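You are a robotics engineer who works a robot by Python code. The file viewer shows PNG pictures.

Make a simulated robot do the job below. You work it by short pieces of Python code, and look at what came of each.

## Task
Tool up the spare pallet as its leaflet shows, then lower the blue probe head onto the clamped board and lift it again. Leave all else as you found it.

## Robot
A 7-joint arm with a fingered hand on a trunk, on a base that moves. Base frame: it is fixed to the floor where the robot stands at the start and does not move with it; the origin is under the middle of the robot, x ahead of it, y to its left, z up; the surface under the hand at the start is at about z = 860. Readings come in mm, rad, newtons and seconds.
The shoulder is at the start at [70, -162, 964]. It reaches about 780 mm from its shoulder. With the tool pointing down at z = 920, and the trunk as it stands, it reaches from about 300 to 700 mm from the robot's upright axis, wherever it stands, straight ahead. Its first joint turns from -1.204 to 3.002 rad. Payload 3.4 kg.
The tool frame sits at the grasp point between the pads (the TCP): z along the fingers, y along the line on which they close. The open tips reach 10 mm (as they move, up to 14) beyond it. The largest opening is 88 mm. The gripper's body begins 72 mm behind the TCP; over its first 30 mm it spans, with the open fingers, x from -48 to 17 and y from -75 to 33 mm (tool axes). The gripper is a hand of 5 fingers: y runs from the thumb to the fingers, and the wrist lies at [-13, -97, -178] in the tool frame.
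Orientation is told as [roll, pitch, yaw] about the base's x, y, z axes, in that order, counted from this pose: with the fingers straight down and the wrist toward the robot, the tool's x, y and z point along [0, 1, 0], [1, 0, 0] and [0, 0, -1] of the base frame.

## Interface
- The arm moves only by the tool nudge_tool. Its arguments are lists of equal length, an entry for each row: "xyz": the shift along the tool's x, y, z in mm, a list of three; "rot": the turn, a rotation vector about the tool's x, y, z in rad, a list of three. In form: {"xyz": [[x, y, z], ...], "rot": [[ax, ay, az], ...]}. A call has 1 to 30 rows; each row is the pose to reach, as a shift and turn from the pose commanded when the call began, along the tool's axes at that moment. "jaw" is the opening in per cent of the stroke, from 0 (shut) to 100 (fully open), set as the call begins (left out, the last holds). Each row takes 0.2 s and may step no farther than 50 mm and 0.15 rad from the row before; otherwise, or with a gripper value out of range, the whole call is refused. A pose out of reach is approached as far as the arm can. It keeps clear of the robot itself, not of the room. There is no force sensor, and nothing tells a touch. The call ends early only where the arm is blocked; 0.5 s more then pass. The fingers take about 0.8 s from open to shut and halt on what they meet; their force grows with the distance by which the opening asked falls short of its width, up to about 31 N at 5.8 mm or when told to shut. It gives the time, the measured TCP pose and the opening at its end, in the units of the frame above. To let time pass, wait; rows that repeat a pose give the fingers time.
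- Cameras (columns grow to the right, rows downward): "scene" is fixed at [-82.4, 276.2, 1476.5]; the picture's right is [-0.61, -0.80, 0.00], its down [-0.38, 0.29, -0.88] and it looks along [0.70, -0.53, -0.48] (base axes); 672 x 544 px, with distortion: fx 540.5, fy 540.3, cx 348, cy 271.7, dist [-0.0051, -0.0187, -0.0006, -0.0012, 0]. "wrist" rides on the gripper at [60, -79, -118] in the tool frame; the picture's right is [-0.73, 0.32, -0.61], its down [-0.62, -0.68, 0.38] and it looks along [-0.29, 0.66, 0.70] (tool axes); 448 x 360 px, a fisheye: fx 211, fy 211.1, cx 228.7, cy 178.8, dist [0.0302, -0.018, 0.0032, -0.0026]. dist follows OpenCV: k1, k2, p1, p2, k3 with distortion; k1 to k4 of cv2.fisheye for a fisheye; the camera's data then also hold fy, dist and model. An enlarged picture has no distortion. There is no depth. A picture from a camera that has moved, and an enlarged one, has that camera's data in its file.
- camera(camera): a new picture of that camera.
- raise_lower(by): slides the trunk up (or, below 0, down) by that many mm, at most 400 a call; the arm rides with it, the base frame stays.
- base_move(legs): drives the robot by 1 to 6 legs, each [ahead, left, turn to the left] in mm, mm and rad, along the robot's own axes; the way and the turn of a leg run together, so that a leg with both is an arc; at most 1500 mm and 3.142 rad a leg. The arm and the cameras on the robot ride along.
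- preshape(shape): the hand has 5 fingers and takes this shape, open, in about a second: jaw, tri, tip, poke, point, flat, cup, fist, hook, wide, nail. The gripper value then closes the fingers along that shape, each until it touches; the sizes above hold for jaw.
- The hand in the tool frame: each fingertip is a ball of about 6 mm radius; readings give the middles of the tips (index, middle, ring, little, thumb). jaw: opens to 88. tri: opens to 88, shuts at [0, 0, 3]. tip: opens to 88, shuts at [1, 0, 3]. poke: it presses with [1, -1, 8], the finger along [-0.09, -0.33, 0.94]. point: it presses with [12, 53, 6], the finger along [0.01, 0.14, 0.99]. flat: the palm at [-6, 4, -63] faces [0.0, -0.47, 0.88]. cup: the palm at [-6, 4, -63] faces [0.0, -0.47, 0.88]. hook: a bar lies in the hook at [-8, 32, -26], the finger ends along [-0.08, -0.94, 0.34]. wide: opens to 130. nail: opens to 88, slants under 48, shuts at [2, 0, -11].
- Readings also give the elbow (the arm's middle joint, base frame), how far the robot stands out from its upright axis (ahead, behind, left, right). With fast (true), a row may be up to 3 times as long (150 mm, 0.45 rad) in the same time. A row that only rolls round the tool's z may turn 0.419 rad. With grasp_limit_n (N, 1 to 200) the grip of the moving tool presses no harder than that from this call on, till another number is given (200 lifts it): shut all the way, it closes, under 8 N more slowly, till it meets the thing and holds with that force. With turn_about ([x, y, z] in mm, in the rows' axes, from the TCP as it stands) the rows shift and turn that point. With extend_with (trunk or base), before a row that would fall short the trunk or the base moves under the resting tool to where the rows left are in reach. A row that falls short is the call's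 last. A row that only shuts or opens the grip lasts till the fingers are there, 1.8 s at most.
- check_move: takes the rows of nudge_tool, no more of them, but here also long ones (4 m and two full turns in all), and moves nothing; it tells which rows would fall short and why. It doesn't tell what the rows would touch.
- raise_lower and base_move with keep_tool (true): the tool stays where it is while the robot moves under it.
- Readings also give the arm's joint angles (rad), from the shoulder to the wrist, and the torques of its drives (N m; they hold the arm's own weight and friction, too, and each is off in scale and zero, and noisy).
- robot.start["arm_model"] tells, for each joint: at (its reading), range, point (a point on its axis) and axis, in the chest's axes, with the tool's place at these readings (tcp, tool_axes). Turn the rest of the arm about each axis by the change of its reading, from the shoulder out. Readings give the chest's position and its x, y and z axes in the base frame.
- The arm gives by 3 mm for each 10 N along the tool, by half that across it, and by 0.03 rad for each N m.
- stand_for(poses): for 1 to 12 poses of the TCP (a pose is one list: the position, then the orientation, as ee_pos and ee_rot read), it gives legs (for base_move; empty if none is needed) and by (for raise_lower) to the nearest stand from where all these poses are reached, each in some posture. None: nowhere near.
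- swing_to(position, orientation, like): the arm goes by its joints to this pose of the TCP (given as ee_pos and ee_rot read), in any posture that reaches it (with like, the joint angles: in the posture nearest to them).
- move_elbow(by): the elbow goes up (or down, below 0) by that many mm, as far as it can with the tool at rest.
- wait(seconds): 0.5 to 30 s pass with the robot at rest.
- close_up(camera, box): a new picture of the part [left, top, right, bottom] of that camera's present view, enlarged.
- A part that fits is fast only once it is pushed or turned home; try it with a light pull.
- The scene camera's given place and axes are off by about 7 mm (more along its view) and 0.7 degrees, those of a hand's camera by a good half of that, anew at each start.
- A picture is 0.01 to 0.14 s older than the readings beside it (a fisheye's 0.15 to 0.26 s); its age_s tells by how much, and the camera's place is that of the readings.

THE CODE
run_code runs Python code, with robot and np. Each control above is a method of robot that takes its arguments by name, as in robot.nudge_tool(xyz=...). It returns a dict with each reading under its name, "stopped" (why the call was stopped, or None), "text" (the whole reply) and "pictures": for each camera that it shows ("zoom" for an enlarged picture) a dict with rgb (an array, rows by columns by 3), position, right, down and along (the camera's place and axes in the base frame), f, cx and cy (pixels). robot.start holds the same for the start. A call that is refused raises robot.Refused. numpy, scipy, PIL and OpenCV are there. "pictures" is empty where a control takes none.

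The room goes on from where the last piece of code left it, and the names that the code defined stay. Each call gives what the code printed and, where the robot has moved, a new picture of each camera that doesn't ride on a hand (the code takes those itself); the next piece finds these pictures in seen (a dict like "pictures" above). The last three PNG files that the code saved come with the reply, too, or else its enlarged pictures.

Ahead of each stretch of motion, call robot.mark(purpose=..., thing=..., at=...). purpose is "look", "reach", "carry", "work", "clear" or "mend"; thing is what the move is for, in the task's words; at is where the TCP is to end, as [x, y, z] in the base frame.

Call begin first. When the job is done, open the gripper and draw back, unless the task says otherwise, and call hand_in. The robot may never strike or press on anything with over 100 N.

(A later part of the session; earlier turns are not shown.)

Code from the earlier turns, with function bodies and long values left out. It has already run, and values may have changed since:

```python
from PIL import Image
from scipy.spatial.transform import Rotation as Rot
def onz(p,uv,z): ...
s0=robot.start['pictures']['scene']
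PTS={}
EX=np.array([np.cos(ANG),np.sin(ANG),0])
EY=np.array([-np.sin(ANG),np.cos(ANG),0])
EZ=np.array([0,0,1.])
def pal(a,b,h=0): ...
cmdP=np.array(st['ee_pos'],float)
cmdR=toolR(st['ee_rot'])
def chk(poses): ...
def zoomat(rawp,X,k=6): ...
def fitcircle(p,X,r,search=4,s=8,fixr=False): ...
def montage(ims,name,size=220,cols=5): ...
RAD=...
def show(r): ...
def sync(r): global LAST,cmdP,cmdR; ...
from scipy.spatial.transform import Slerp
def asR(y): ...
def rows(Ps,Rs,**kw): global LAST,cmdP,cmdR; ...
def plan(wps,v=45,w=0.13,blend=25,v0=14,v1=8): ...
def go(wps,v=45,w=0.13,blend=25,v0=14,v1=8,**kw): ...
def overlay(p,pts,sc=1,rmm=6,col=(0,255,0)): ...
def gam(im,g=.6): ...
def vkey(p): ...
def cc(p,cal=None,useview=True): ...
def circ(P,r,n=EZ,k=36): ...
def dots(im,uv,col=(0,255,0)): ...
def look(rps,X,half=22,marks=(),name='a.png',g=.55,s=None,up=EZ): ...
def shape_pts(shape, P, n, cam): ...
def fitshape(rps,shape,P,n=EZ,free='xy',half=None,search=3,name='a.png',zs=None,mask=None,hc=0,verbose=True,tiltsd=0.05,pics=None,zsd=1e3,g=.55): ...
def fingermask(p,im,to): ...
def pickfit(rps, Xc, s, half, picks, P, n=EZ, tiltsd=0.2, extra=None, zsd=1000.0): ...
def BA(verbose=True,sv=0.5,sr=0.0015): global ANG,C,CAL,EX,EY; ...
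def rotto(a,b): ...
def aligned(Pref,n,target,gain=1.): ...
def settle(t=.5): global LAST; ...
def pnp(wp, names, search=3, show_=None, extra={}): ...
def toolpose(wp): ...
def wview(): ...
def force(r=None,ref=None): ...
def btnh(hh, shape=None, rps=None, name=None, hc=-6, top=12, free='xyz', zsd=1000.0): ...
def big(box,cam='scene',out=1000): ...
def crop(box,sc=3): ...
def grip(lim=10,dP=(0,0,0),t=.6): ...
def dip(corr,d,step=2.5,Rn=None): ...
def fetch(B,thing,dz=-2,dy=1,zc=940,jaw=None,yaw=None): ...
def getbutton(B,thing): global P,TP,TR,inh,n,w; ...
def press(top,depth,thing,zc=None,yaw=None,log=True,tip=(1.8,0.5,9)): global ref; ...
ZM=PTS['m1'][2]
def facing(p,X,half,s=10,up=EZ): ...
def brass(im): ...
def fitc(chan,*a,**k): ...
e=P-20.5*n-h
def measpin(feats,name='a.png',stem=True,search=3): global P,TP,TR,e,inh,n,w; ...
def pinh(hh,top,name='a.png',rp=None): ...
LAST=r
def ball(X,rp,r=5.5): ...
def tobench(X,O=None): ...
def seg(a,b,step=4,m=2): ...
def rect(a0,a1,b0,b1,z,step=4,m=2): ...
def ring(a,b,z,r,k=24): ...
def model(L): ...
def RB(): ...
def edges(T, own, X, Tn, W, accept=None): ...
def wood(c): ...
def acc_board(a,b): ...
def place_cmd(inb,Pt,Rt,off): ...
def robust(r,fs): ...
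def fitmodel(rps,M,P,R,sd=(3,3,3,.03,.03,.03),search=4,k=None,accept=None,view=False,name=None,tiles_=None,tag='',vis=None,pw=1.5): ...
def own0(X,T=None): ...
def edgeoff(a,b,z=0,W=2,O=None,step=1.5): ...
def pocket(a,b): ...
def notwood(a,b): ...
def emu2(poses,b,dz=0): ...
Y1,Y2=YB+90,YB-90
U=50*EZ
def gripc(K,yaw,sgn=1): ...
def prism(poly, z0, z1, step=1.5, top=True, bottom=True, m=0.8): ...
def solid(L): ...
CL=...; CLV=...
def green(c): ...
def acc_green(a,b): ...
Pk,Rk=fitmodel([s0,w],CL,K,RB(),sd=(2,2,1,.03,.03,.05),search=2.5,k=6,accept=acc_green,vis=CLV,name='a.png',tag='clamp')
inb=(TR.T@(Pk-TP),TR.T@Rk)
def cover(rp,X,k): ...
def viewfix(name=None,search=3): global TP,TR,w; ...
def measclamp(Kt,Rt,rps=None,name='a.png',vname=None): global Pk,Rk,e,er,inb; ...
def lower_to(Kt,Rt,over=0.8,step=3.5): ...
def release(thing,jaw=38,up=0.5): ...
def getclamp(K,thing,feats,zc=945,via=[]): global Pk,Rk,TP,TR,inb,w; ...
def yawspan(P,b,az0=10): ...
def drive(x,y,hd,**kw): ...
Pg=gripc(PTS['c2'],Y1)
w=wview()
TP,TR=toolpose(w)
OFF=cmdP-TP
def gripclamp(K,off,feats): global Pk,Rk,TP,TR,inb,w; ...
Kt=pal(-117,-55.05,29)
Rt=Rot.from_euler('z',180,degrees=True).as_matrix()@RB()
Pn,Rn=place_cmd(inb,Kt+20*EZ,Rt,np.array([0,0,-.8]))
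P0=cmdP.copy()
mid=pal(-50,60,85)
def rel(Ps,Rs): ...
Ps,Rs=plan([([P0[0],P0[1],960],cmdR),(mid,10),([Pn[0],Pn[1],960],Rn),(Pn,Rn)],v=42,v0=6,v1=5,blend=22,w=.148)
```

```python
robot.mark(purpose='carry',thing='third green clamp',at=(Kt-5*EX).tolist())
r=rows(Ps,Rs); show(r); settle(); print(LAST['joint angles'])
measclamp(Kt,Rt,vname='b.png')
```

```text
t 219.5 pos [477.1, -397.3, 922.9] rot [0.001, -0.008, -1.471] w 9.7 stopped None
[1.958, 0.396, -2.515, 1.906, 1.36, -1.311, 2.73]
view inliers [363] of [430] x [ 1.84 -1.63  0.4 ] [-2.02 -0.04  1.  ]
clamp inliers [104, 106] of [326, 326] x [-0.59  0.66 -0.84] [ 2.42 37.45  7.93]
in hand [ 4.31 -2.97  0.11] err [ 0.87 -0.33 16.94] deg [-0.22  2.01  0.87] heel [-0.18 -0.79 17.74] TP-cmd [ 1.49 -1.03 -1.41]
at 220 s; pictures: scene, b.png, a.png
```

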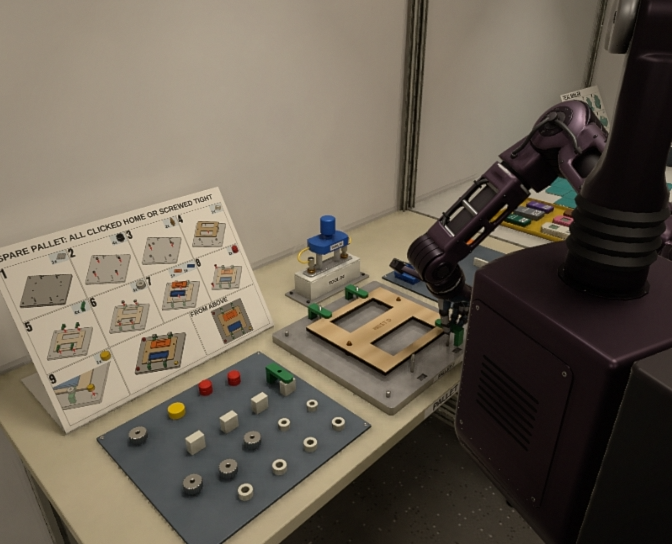

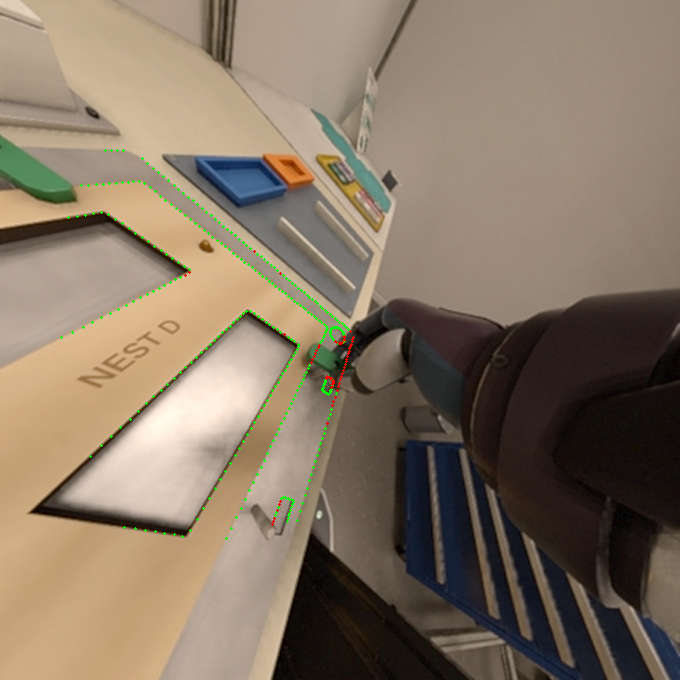

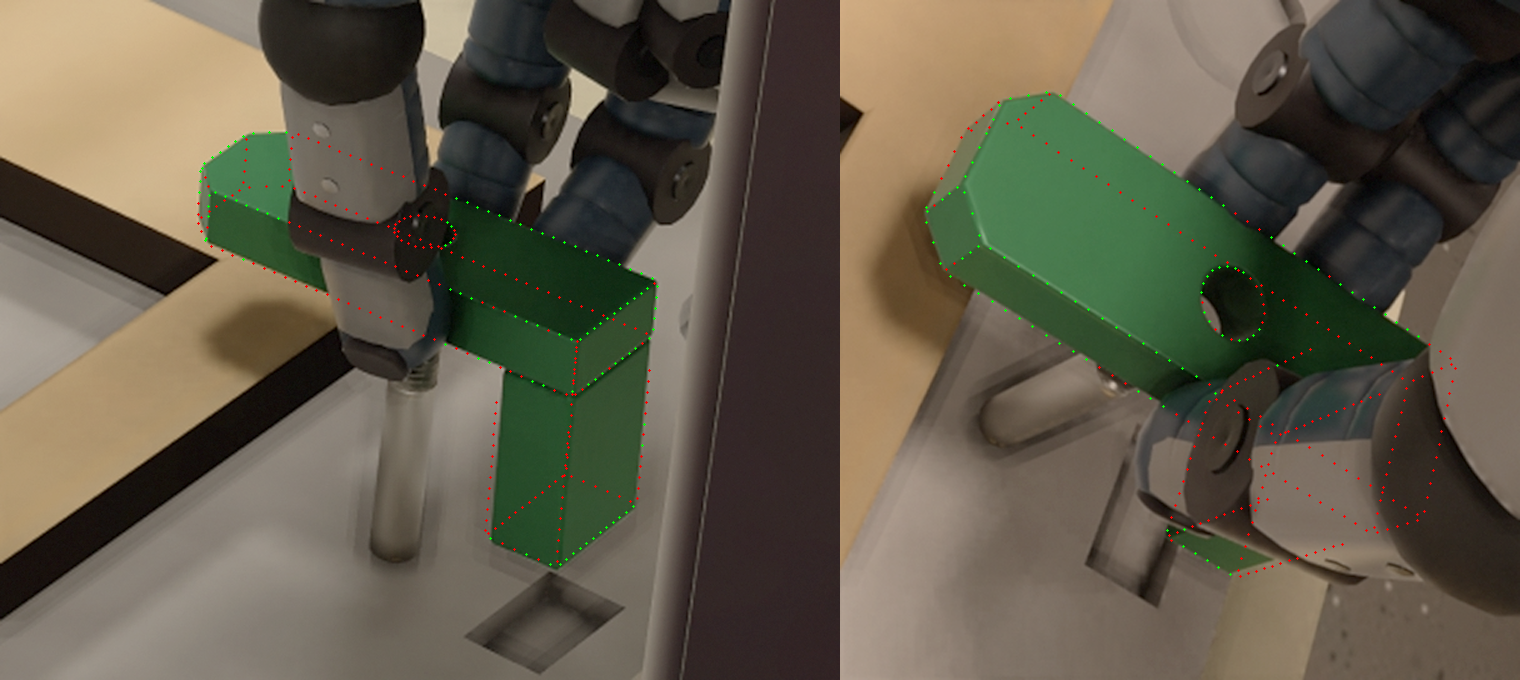

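```python
CL,CLV=solid(prism([(27,-9),(27,9),(-25,9),(-29,5),(-29,-5),(-25,-9)],-7.8,0)+prism([(26.7,-8.7),(26.7,8.7),(17.3,8.7),(17.3,-8.7)],-32,-12,top=False)+[(*ring(0,0,0,3.65,24)[0],EZ,EZ)])
ref=LAST; r=lower_to(Kt,Rt,over=-4.6); settle(); measclamp(Kt,Rt,name='b.png')
assert abs(e[2]-4.6)<2
r=lower_to(Kt,Rt,over=1.0,step=2.2); settle(); print(force(ref=ref)); measclamp(Kt,Rt)
```

```text
view inliers [337] of [413] x [ 0.64 -0.84 -1.26] [-2.06  0.84  0.97]
clamp inliers [118, 95] of [324, 324] x [-0.08  0.03  0.01] [ 3.45  4.73 -5.61]
in hand [ 4.24 -3.    0.09] err [-0.08 -0.17  4.91] deg [ 0.29  0.22 -0.46] heel [-0.24  0.16  4.97] TP-cmd [ 1.47 -1.22 -1.13]
[-0.09  0.45 -4.83]
view inliers [323] of [406] x [ 1.73 -0.41  0.11] [-1.29  0.18  0.8 ]
clamp inliers [112, 92] of [324, 324] x [0.21 0.54 0.76] [-67.79  24.62  46.65]
in hand [ 4.53 -3.51 -0.67] err [0.61 0.66 2.69] deg [-3.93  1.2   2.78] heel [ 0.2  -2.56  3.51] TP-cmd [ 1.88 -1.1   1.79]
at 223 s; pictures: scene, b.png, a.png
```

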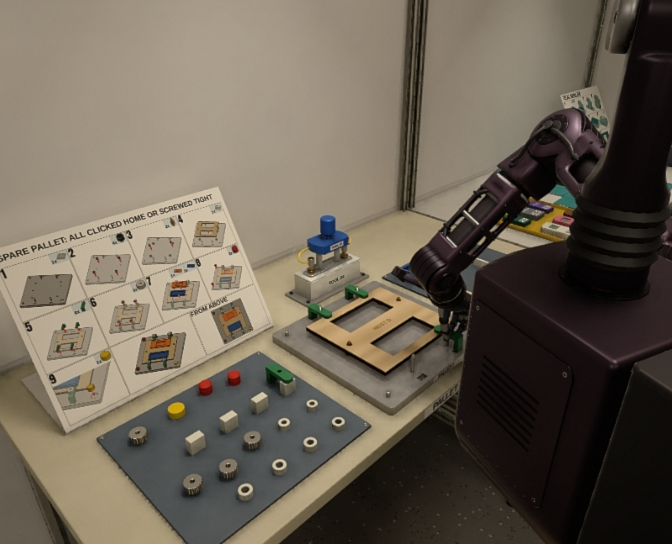

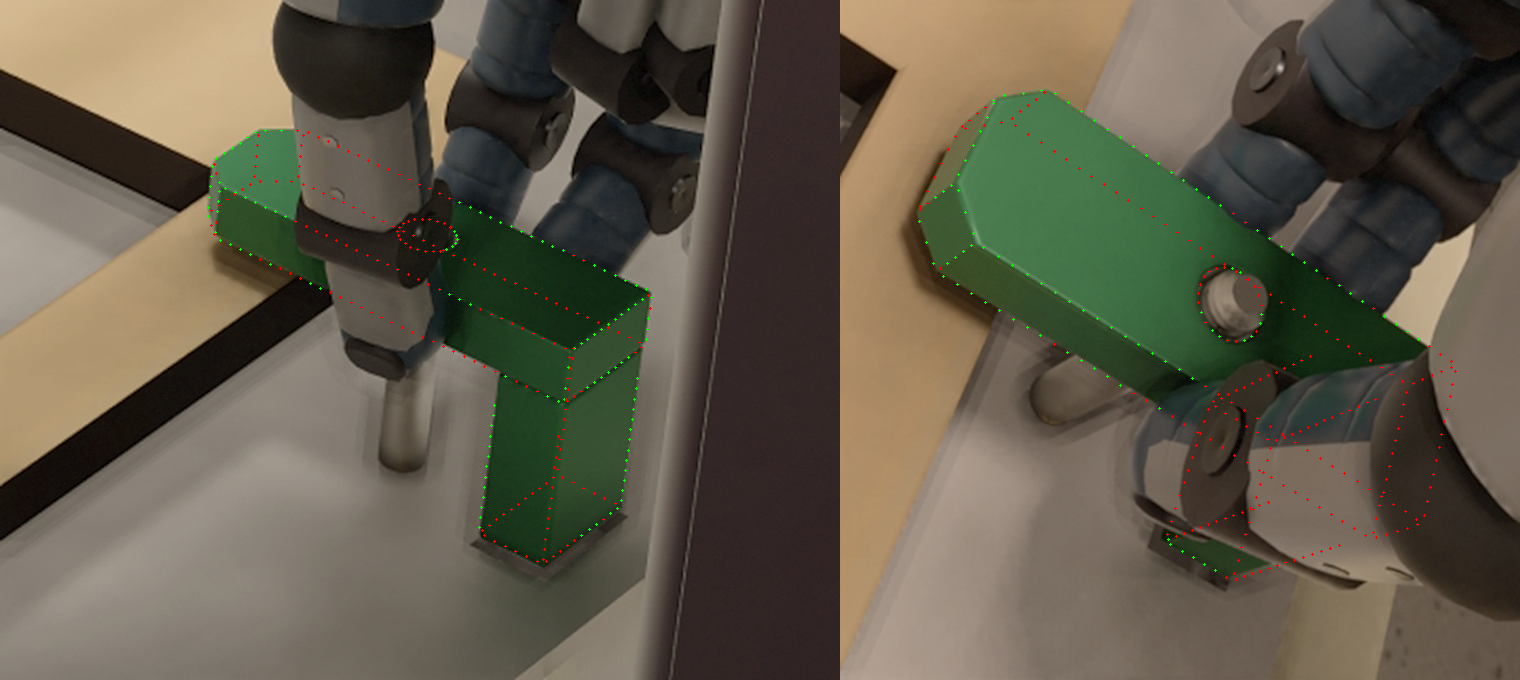

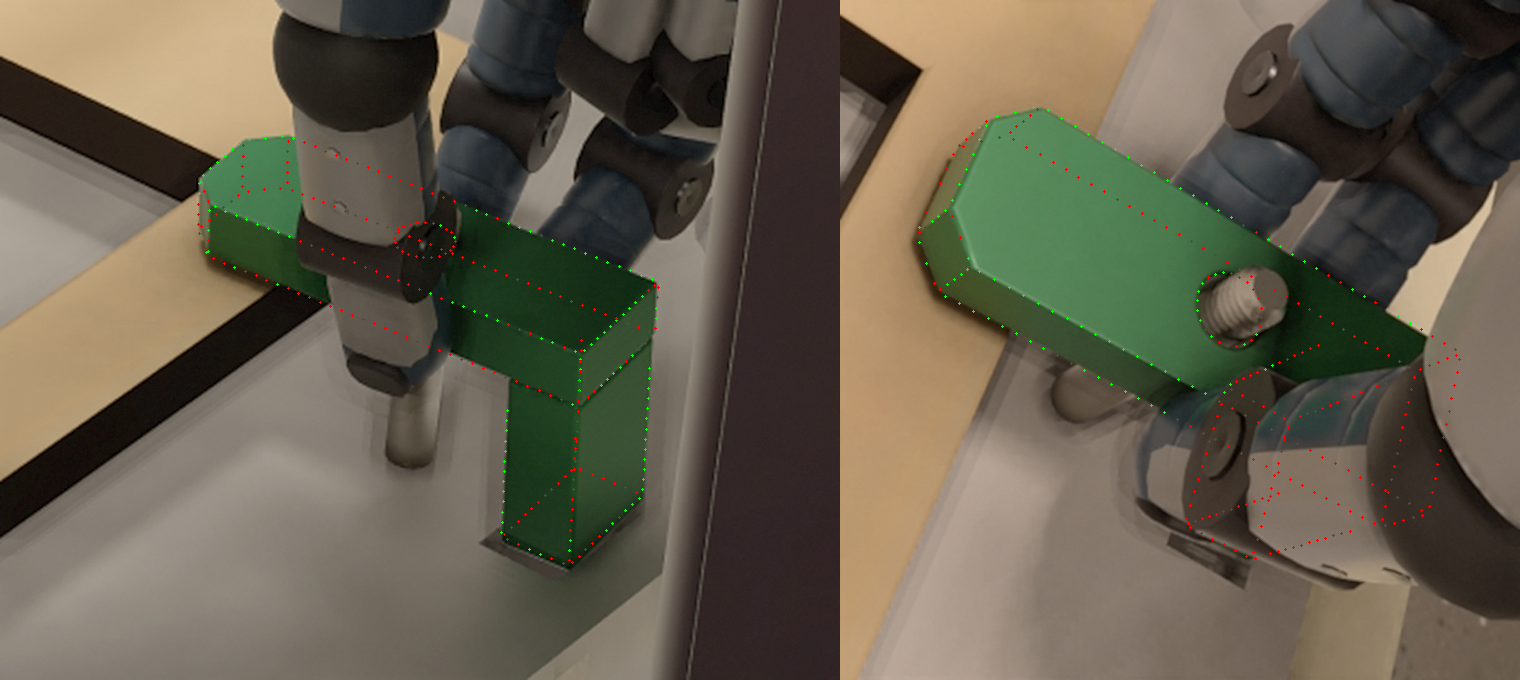

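```python
dR=Rt@Rk.T; Rn=dR@cmdR; Pn=cmdP+(Kt+dR@(TP-Pk)-TP)+2.9*EZ
Rh=Slerp([0,1],Rot.from_matrix([cmdR,Rn]))(.5).as_matrix()
r=rows([cmdP+3*EZ,(cmdP+Pn)/2+4.5*EZ,Pn+4.8*EZ],[cmdR,Rh,Rn]); settle(); print(force(ref=ref))
measclamp(Kt,Rt)
```

```text
[ 0.2   0.69 -0.32]
view inliers [337] of [416] x [ 0.75 -1.43  0.44] [-0.35  0.1   0.28]
clamp inliers [122, 101] of [324, 324] x [ 0.25 -0.22 -0.36] [ 27.73 -40.83 -22.03]
in hand [ 4.74 -3.26 -0.31] err [ 0.22 -0.04  5.47] deg [ 1.68 -2.28 -1.41] heel [1.43 1.43 4.54] TP-cmd [ 1.84 -0.91 -0.09]
at 225 s; pictures: scene, a.png
```

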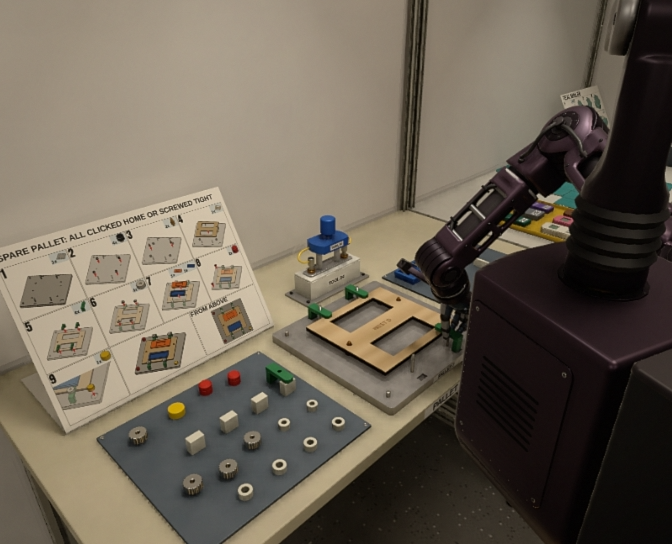

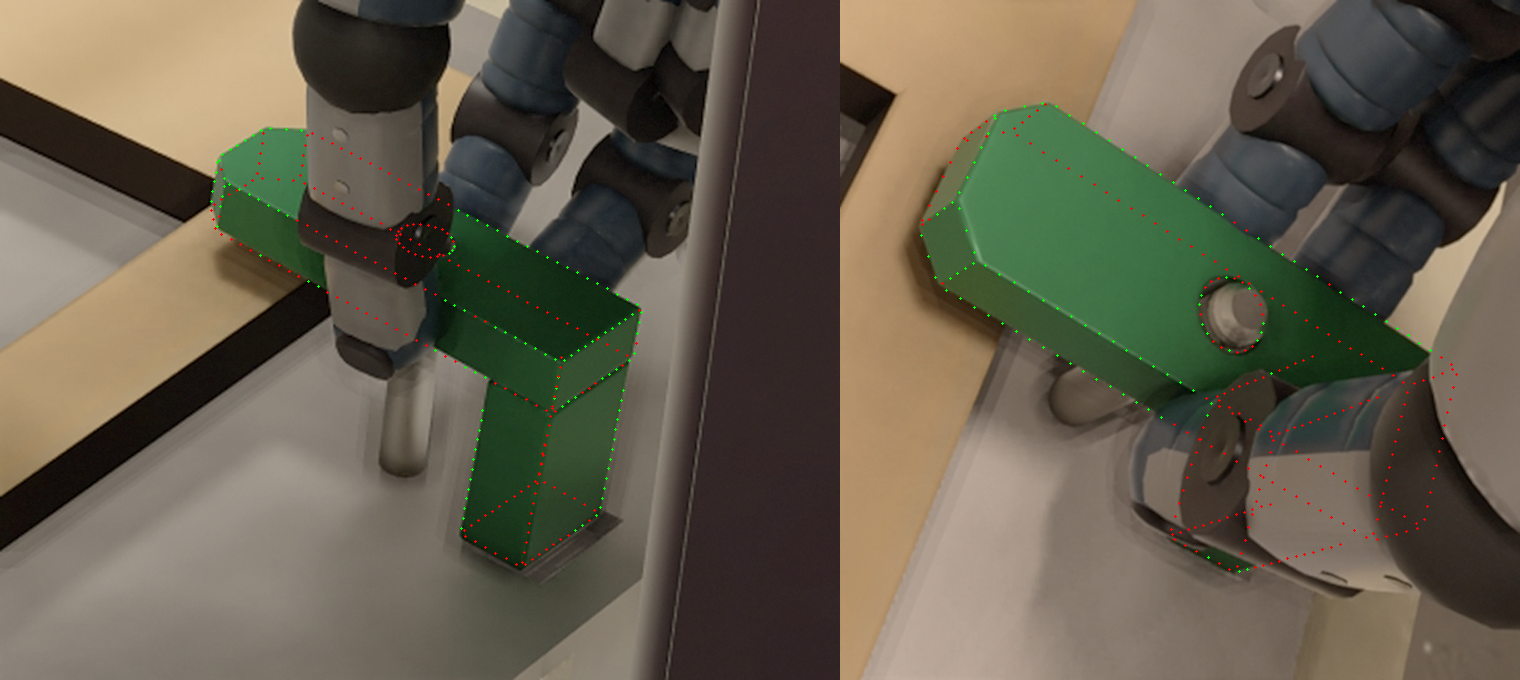

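```python
def seatclamp(maxit=3):
    global r
    for it in range(maxit):
        he=Pk+Rk@[22,0,-32]-(Kt+Rt@[22,0,-32])
        if np.abs([he@EX,he@EY]).max()<.4 and np.abs(er).max()<1.2 or he[2]<2.2: break
        dR=Rt@Rk.T; Rn=dR@cmdR; Pn=cmdP+(Kt+dR@(TP-Pk)-TP)+3.7*EZ
        r=rows([(cmdP+Pn)/2,Pn],[Slerp([0,1],Rot.from_matrix([cmdR,Rn]))(.5).as_matrix(),Rn]); settle(); measclamp(Kt,Rt,name='b.png')
    d=e[2]+0.8; r=rows([cmdP-z*EZ for z in np.linspace(0,d,4)[1:]],[cmdR]*3); settle(); print(force(ref=ref)); measclamp(Kt,Rt)
seatclamp()
```

```text
view inliers [322] of [405] x [ 1.17 -1.53  1.51] [-2.19  0.57  0.83]
clamp inliers [132, 96] of [324, 324] x [0.11 0.11 0.08] [ 2.7  -4.02 -4.58]
in hand [ 4.87 -3.36 -0.38] err [-0.25 -0.61  3.78] deg [ 0.41 -0.29 -0.14] heel [-0.09 -0.32  3.64] TP-cmd [ 1.49 -1.63 -0.11]
[-1.42  0.8  -1.98]
view inliers [316] of [404] x [ 1.12 -1.16 -0.08] [-2.1  -0.09 -0.15]
clamp inliers [97, 89] of [324, 324] x [ 0.14 -0.26  0.36] [ 8.99 18.86  5.99]
in hand [ 5.   -3.11 -0.75] err [-0.55  0.2   0.16] deg [0.92 0.77 0.18] heel [-0.97  0.64  0.4 ] TP-cmd [ 1.05 -0.57  0.48]
at 227 s; pictures: scene, b.png, a.png
```

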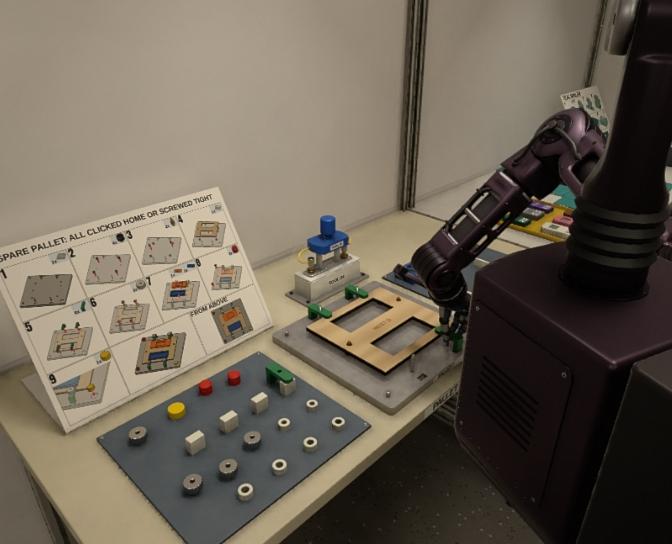

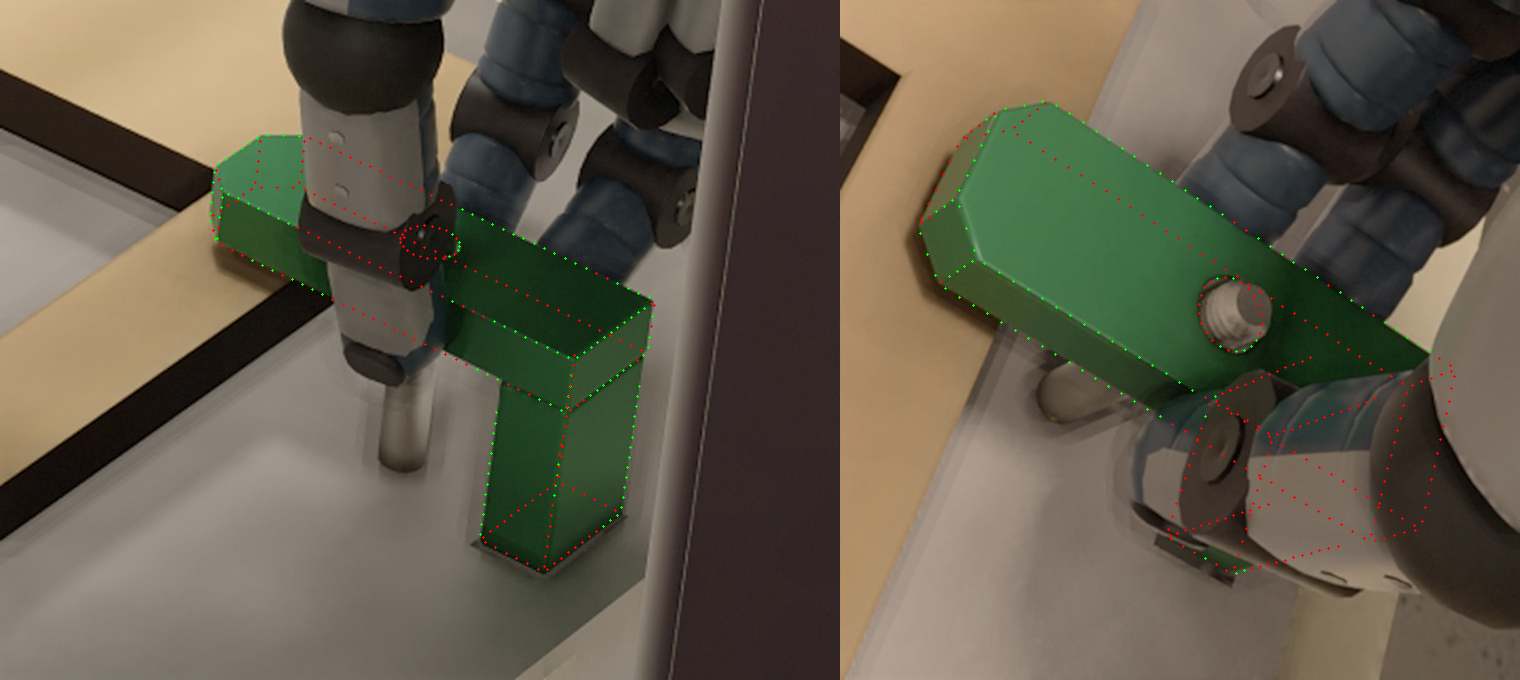

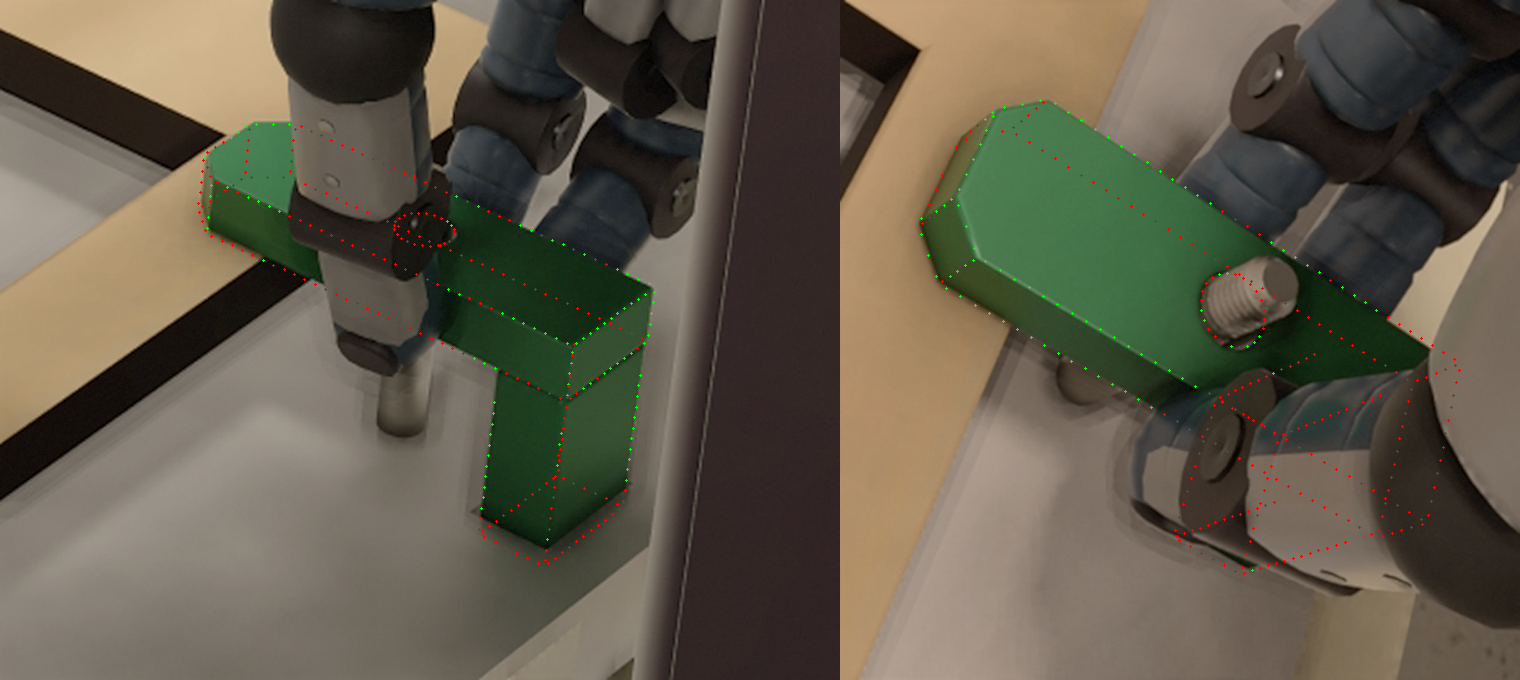

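```python
release('third green clamp')
K=PTS['c1']; Pg=gripc(K,Y1); robot.mark(purpose='reach',thing='fourth green clamp',at=Pg.tolist()); P0=cmdP.copy()
r=go([([P0[0],P0[1],945],cmdR),(pal(-50,60,72),10),([Pg[0],Pg[1],945],Y1),([Pg[0],Pg[1],922],Y1)],blend=22,w=.148,jaw=40); settle()
w=wview(); fitmodel([w],CL,K,RB(),sd=(1.5,1.5,1,.0015,.0015,.002),view=True,search=3,k=6,accept=acc_green,vis=CLV,tag='view'); TP,TR=toolpose(w); OFF=cmdP-TP; print(OFF)
gripclamp(K,OFF+[0,0,-.5],[])
Kt=pal(-117,55.05,29)
robot.mark(purpose='carry',thing='fourth green clamp',at=(Kt-5*EX).tolist())
Pn,Rn=place_cmd(inb,Kt+20*EZ,Rt,np.array([-1,1,1.])); P0=cmdP.copy(); mid=pal(-45,120,85)
Ps,Rs=plan([([P0[0],P0[1],960],cmdR),(mid,10),([Pn[0],Pn[1],960],Rn),(Pn,Rn)],v=42,v0=6,v1=5,blend=22,w=.148)
t=chk(list(zip(Ps,Rs))[:30])['text']; print(len(Ps),t[:150]); assert t.startswith('every')
r=rows(Ps,Rs); show(r); settle(); measclamp(Kt,Rt)
```

```text
t 234.3 pos [584.4, -82.6, 922.3] rot [0.002, 0.002, 1.741] w 33.2 stopped None
view inliers [148] of [324] x [0.17 0.45 1.04] [ 0.32 -0.38  0.49]
[ 0.37  1.09 -0.7 ]
t 235.8 pos [585.1, -81.9, 896.9] rot [0.002, 0.002, 1.74] w 33.2 stopped None
grip 12.6 [[8.3, 11.5, 3.3], [-7.4, 12.2, 3.9], [-19.7, -6.3, -53.2], [-30.5, -5.8, -58.3], [0.5, -14.8, 2.4]]
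pnp: none
clamp inliers [122] of [324] x [ 0.98 -0.2   0.  ] [-7.   17.44 13.07]
view inliers [107] of [324] x [0.43 0.09 0.8 ] [ 0.33 -0.22  0.26]
clamp inliers [128, 113] of [324, 324] x [ 0.03 -0.06  0.01] [-8.3   4.47 -1.47]
[ 5.67 -0.58 -2.54] [-0.65  1.39  0.66]
26 every row is in reach
fingertips at the last pose, as now bent (base frame): [[467.0, -296.0, 921.0], [452.0, -299.0, 920.0], [438.0, -283.0, 977.0], 
t 243.6 pos [456.8, -287.4, 922.7] rot [-0.015, -0.008, -1.415] w 12.5 stopped None
view inliers [505] of [700] x [ 0.86 -1.53 -0.29] [-0.62  1.05  0.63]
clamp inliers [118, 109] of [324, 324] x [ 0.07  0.45 -0.17] [  6.54  65.74 -43.82]
in hand [ 5.82 -1.02 -2.39] err [-0.53  0.1  20.36] deg [ 0.27  3.53 -2.31] heel [-2.59  1.17 21.75] TP-cmd [ 0.41 -1.37 -0.49]
at 244 s; pictures: scene, c.png, a.png
```

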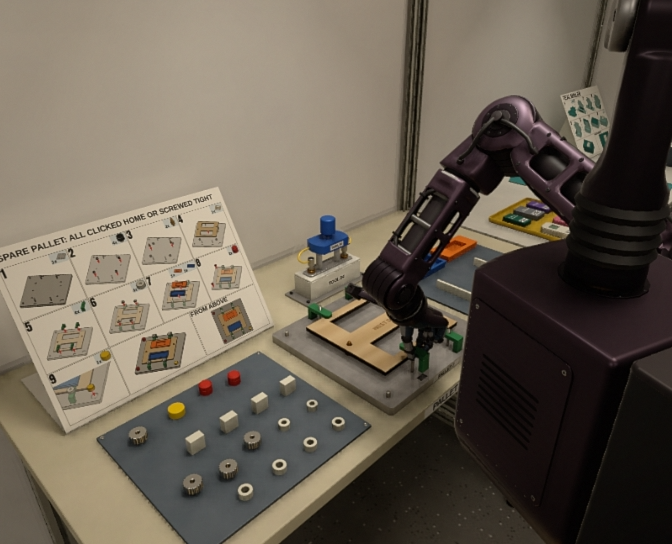

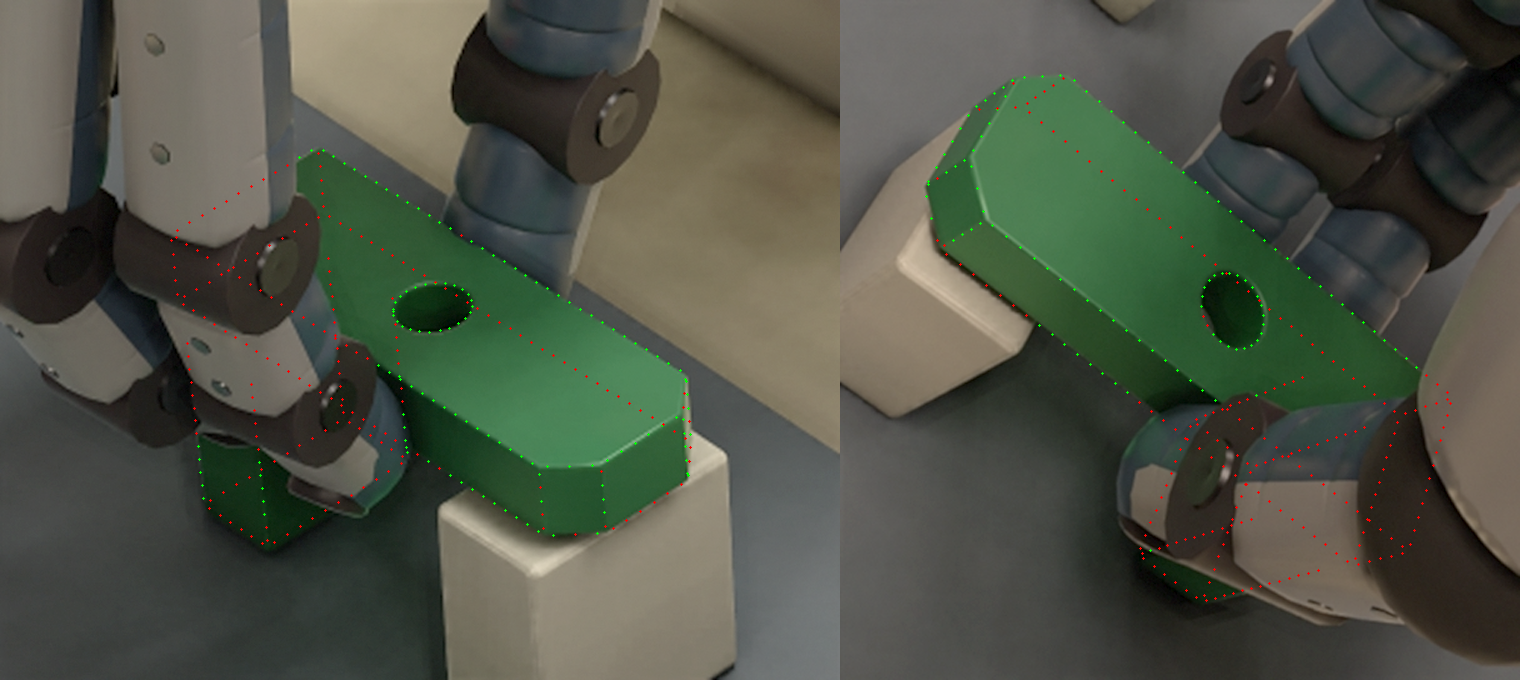

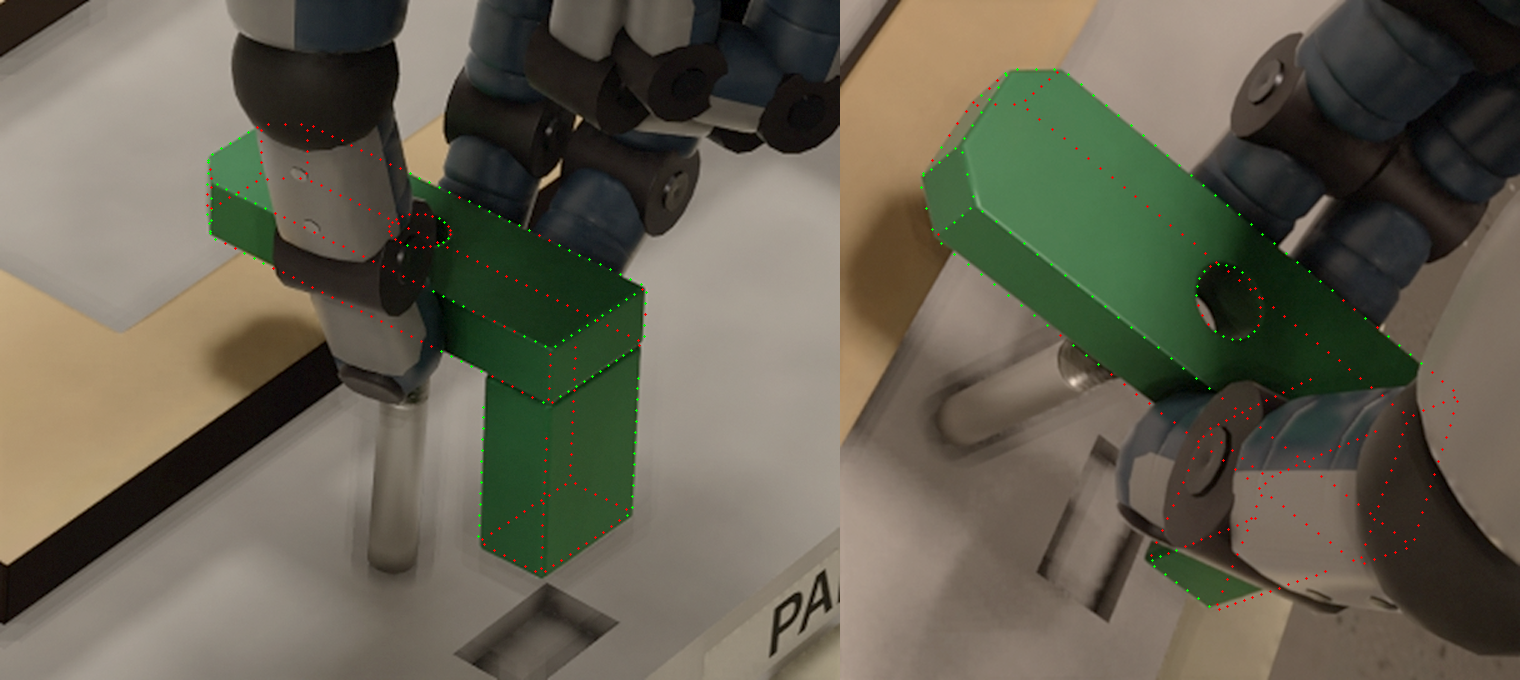

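```python
ref=LAST; r=lower_to(Kt,Rt,over=-3.9); settle(); measclamp(Kt,Rt,name='b.png')
assert abs(e[2]-3.9)<2
seatclamp()
```

```text
view inliers [475] of [706] x [ 0.13 -0.49 -0.83] [-1.55  1.15 -1.98]
clamp inliers [121, 99] of [324, 324] x [-0.07 -0.19 -0.18] [ 8.62 -3.27 10.29]
in hand [ 5.7  -0.85 -2.21] err [0.55 0.33 4.21] deg [0.79 0.01 0.35] heel [0.56 0.64 4.17] TP-cmd [ 1.01 -0.81  0.01]
view inliers [359] of [701] x [0.6 0.3 0.9] [-0.68  0.71 -0.1 ]
clamp inliers [113, 99] of [324, 324] x [-0.48  0.14  0.03] [ 3.17 -1.21 39.08]
in hand [ 5.26 -1.08 -2.26] err [-0.81  0.35  3.68] deg [ 0.43 -0.13  2.6 ] heel [-0.56 -0.39  3.6 ] TP-cmd [ 0.69 -0.62 -0.06]
view inliers [454] of [693] x [ 0.43 -0.07  0.23] [-1.91  1.29 -0.98]
clamp inliers [112, 98] of [324, 324] x [0.01 0.13 0.15] [ 2.07 -2.64 -9.83]
in hand [ 5.29 -1.2  -2.42] err [ 0.77 -0.23  3.79] deg [-0.14  0.13 -0.75] heel [ 0.65 -0.02  3.85] TP-cmd [ 1.44 -0.98 -0.09]
view inliers [472] of [696] x [ 1.07 -1.07 -0.73] [-1.66  0.43  0.17]
clamp inliers [112, 102] of [324, 324] x [ 0.32 -0.13 -0.07] [  3.29  11.37 -13.47]
in hand [ 5.57 -1.02 -2.33] err [ 0.77 -0.61  3.49] deg [ 0.57  0.54 -0.78] heel [0.43 0.   3.66] TP-cmd [ 1.9  -1.44 -0.25]
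[ 0.48  0.46 -0.17]
view inliers [375] of [695] x [ 1.11 -0.54 -0.01] [-1.1   1.29 -0.09]
clamp inliers [101, 96] of [324, 324] x [-0.28  0.17 -0.18] [-26.71   0.52  12.15]
in hand [ 5.32 -1.24 -2.17] err [0.73 0.09 0.02] deg [-0.9   0.53 -0.07] heel [ 0.43 -0.39  0.28] TP-cmd [ 2.14 -0.91  0.74]
at 251 s; pictures: scene, b.png, a.png
```

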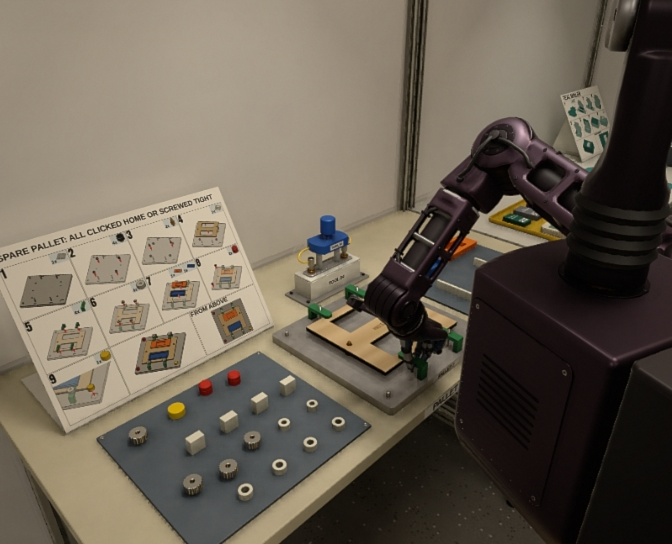

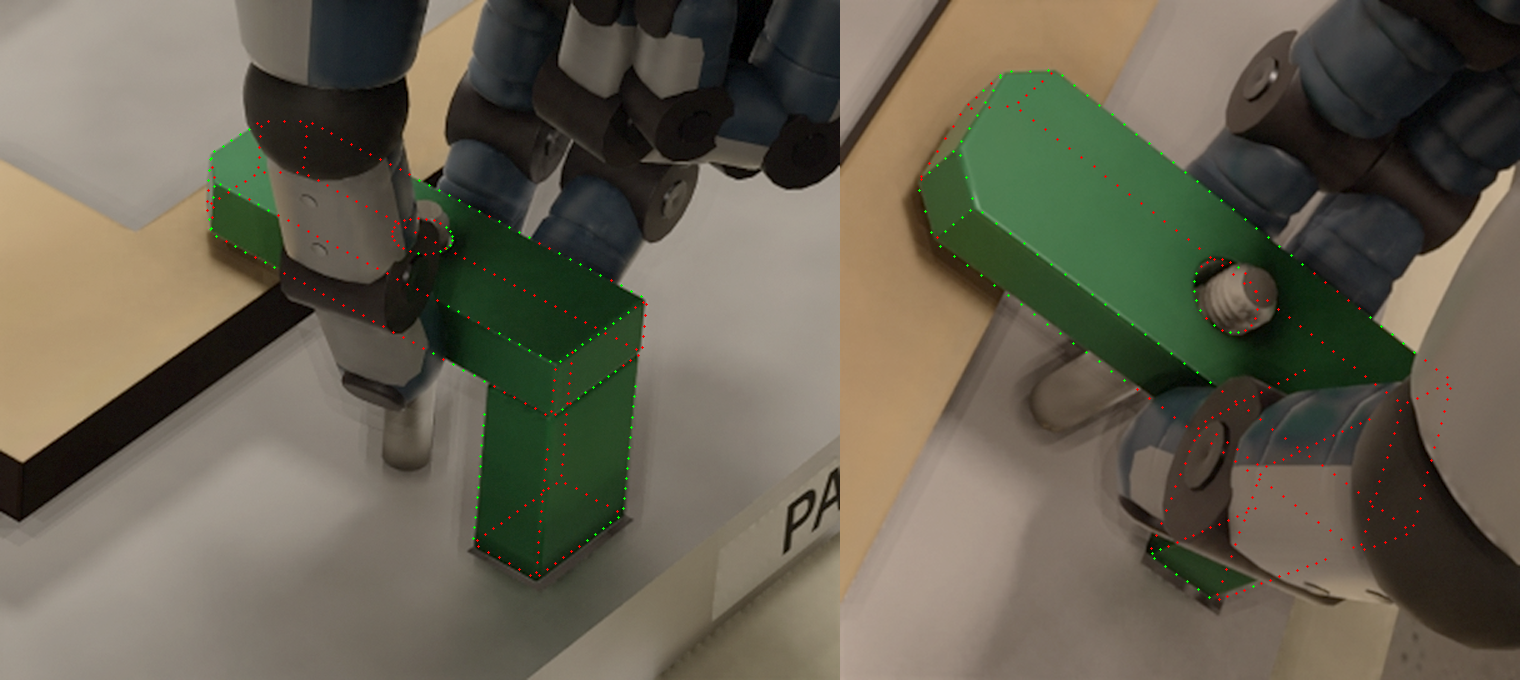

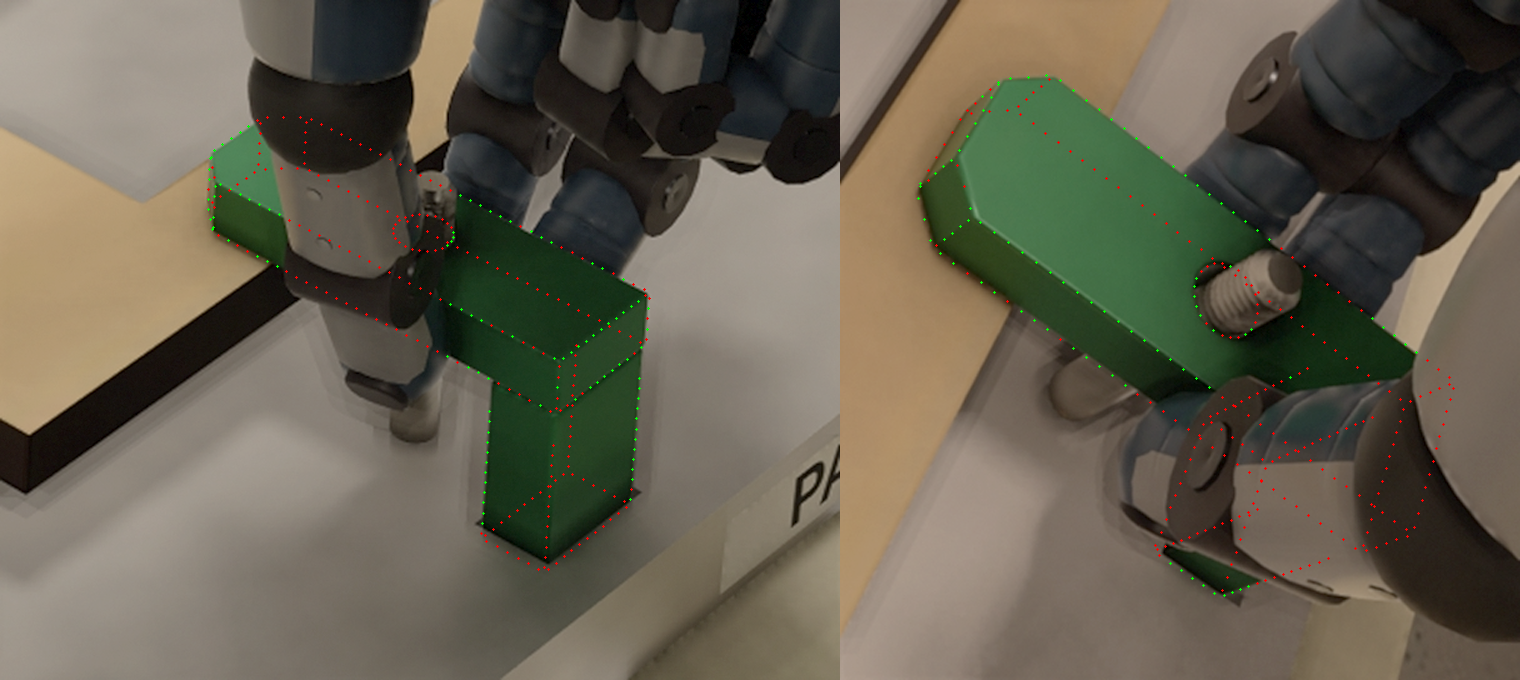

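```python
ims=[]
g0={'n1':(252,438),'n2':(228,467),'n3':(192,483),'n4':(138,434)}
for k,uv in g0.items():
    PTS[k]=onz(cc(s0),uv,ZM+14); p=zoomat(s0,PTS[k]); X,rr,inl,vis=fitcircle(p,PTS[k],3.3,4); PTS[k]=X; print(k,X,rr,inl)
    B0=X.copy();B0[2]=ZM
    ims.append((look([s0],X-7*EZ,20,[circ(X,13),circ(B0,13),circ(X,3.3)],None,g=.7,s=10),k))
for k,uv,hh,r_ in(('r1',(234,375),16,10),('r2',(205,384),16,10),('y',(176,407),11,13)):
    X=onz(cc(s0),uv,ZM+hh);PTS[k]=X;B0=X.copy();B0[2]=ZM
    ims.append((look([s0],X-7*EZ,20,[circ(X,r_),circ(B0,r_)],None,g=.7,s=10),k))
montage(ims,'a.png',400,4)
```

```text
n1 [487.19  18.88 881.39] 3.3550448503513772 0.5972222222222222
n2 [458.3   72.49 881.39] 3.408734218108517 0.5972222222222222
n3 [462.55 123.59 881.39] 3.4048645778614617 0.5972222222222222
n4 [598.1  153.47 881.39] 3.3430034531035813 0.8194444444444444
at 251 s; pictures: a.png
```

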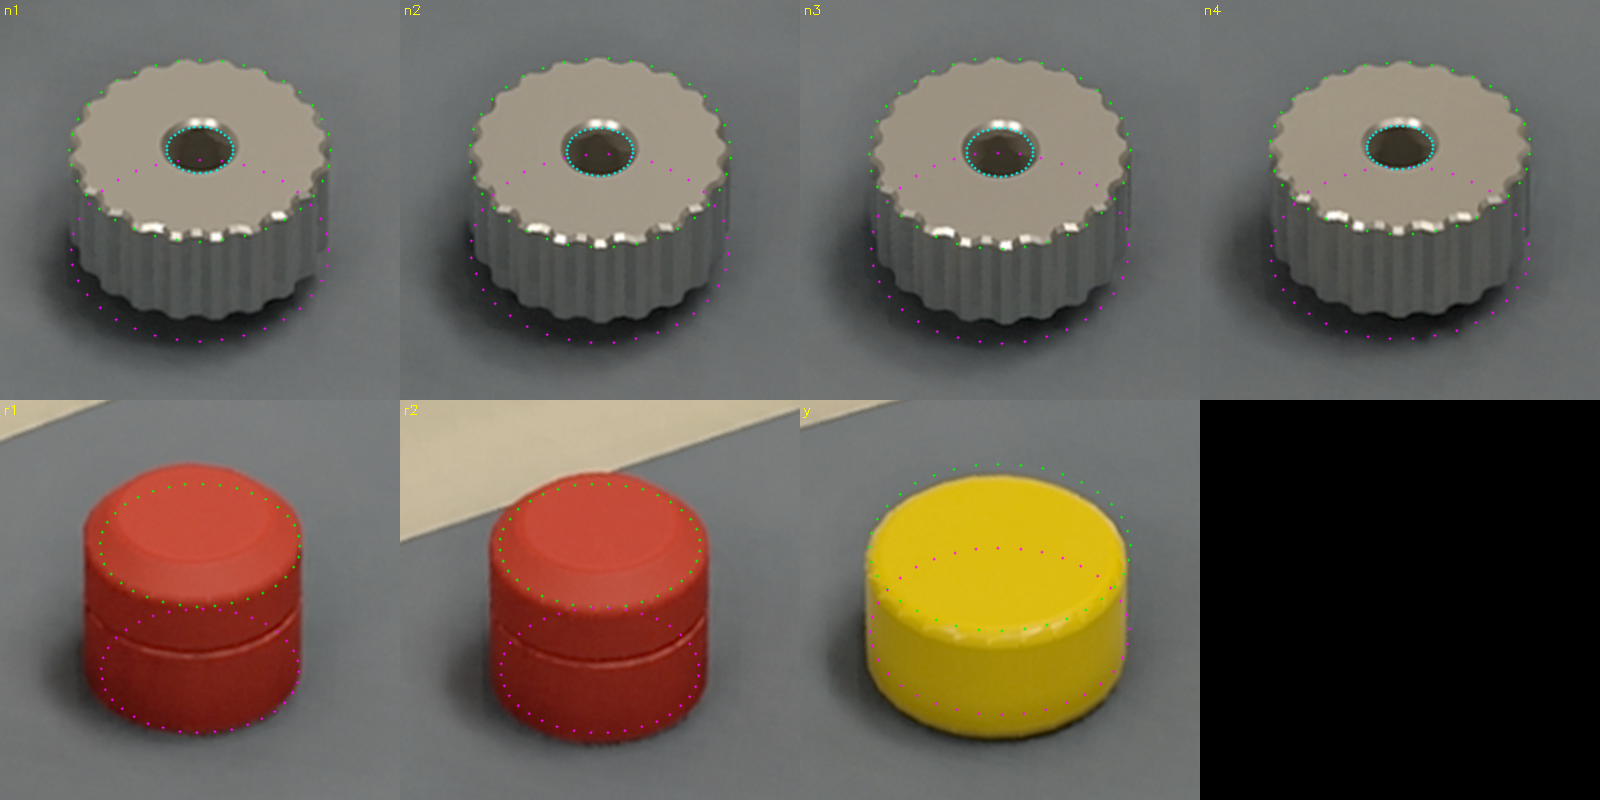

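```python
release('fourth green clamp')
N=PTS['n3']; robot.mark(purpose='reach',thing='first knurled nut',at=N.tolist()); P0=cmdP.copy()
YN=80
r=go([([P0[0],P0[1],942],cmdR),([510,-110,945],0),([N[0],N[1],935],YN),(N+26*EZ,YN)],blend=22,w=.148,jaw=48); settle()
for k in('b1','b2','b3','b4','p1','p2'):
    X=PTS[k].copy();X[2]=ZM+10;RAD['k'+k]=5.4 if k[0]=='b' else 4.4
    X2,rr,inl,vis=fitcircle(zoomat(s0,X),X,RAD['k'+k],3); PTS['k'+k]=X2; RAD['k'+k]=rr; print(k,X2-X,rr,inl)
w=wview(); pnp(w,['kb2','kb3','kb4','kp1','kp2'],show_='c.png',extra={k:.5 for k in('kb2','kb3','kb4','kp1','kp2')}); TP,TR=toolpose(w); print(TP-cmdP)
NUT=[('full',3.9,0),('back',12.6,-.1),('side',12.8,-1.5,-10),('front',12.6,-11)]
for k in('n3','n2','n1'):
    P,n=fitshape([s0,w],NUT,PTS[k],free='xyz',hc=-6,mask=None,search=3,name='a.png' if k=='n3' else None,g=.7); print(k,P,P[2]-ZM,fitshape.q)
Image.fromarray(w['rgb']).resize((1120,900),Image.LANCZOS).save('b.png')
```

```text
t 257.9 pos [462.7, 124.0, 904.8] rot [0.003, 0.001, 1.395] w 40.8 stopped None
b1 [-0.09  0.15  0.  ] 5.423486013777728 1.0
b2 [-0.34  0.15  0.  ] 5.44043691775028 1.0
b3 [-0.27  0.07  0.  ] 5.459233259542315 1.0
b4 [-0.2   0.14  0.  ] 5.457357863228371 1.0
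p1 [0.11 0.03 0.  ] 4.420287493579713 1.0
p2 [ 0.01 -0.03  0.  ] 4.444836320299867 1.0
pnp ['kb3', 'kb4'] [-1.91 -0.62  0.17] [-0.56  0.94 -0.25] rms 0.02
[-2.   -0.59 -1.45]
n3 [461.85 123.81 882.58] 15.186971856199648 [0.58, 0.48]
n2 [457.53  72.85 882.76] 15.366295024831857 [0.49, 0.56]
n1 [486.75  19.13 882.26] 14.863916156467894 [0.55, 0.49]
at 258 s; pictures: scene, c.png, a.png, b.png
```

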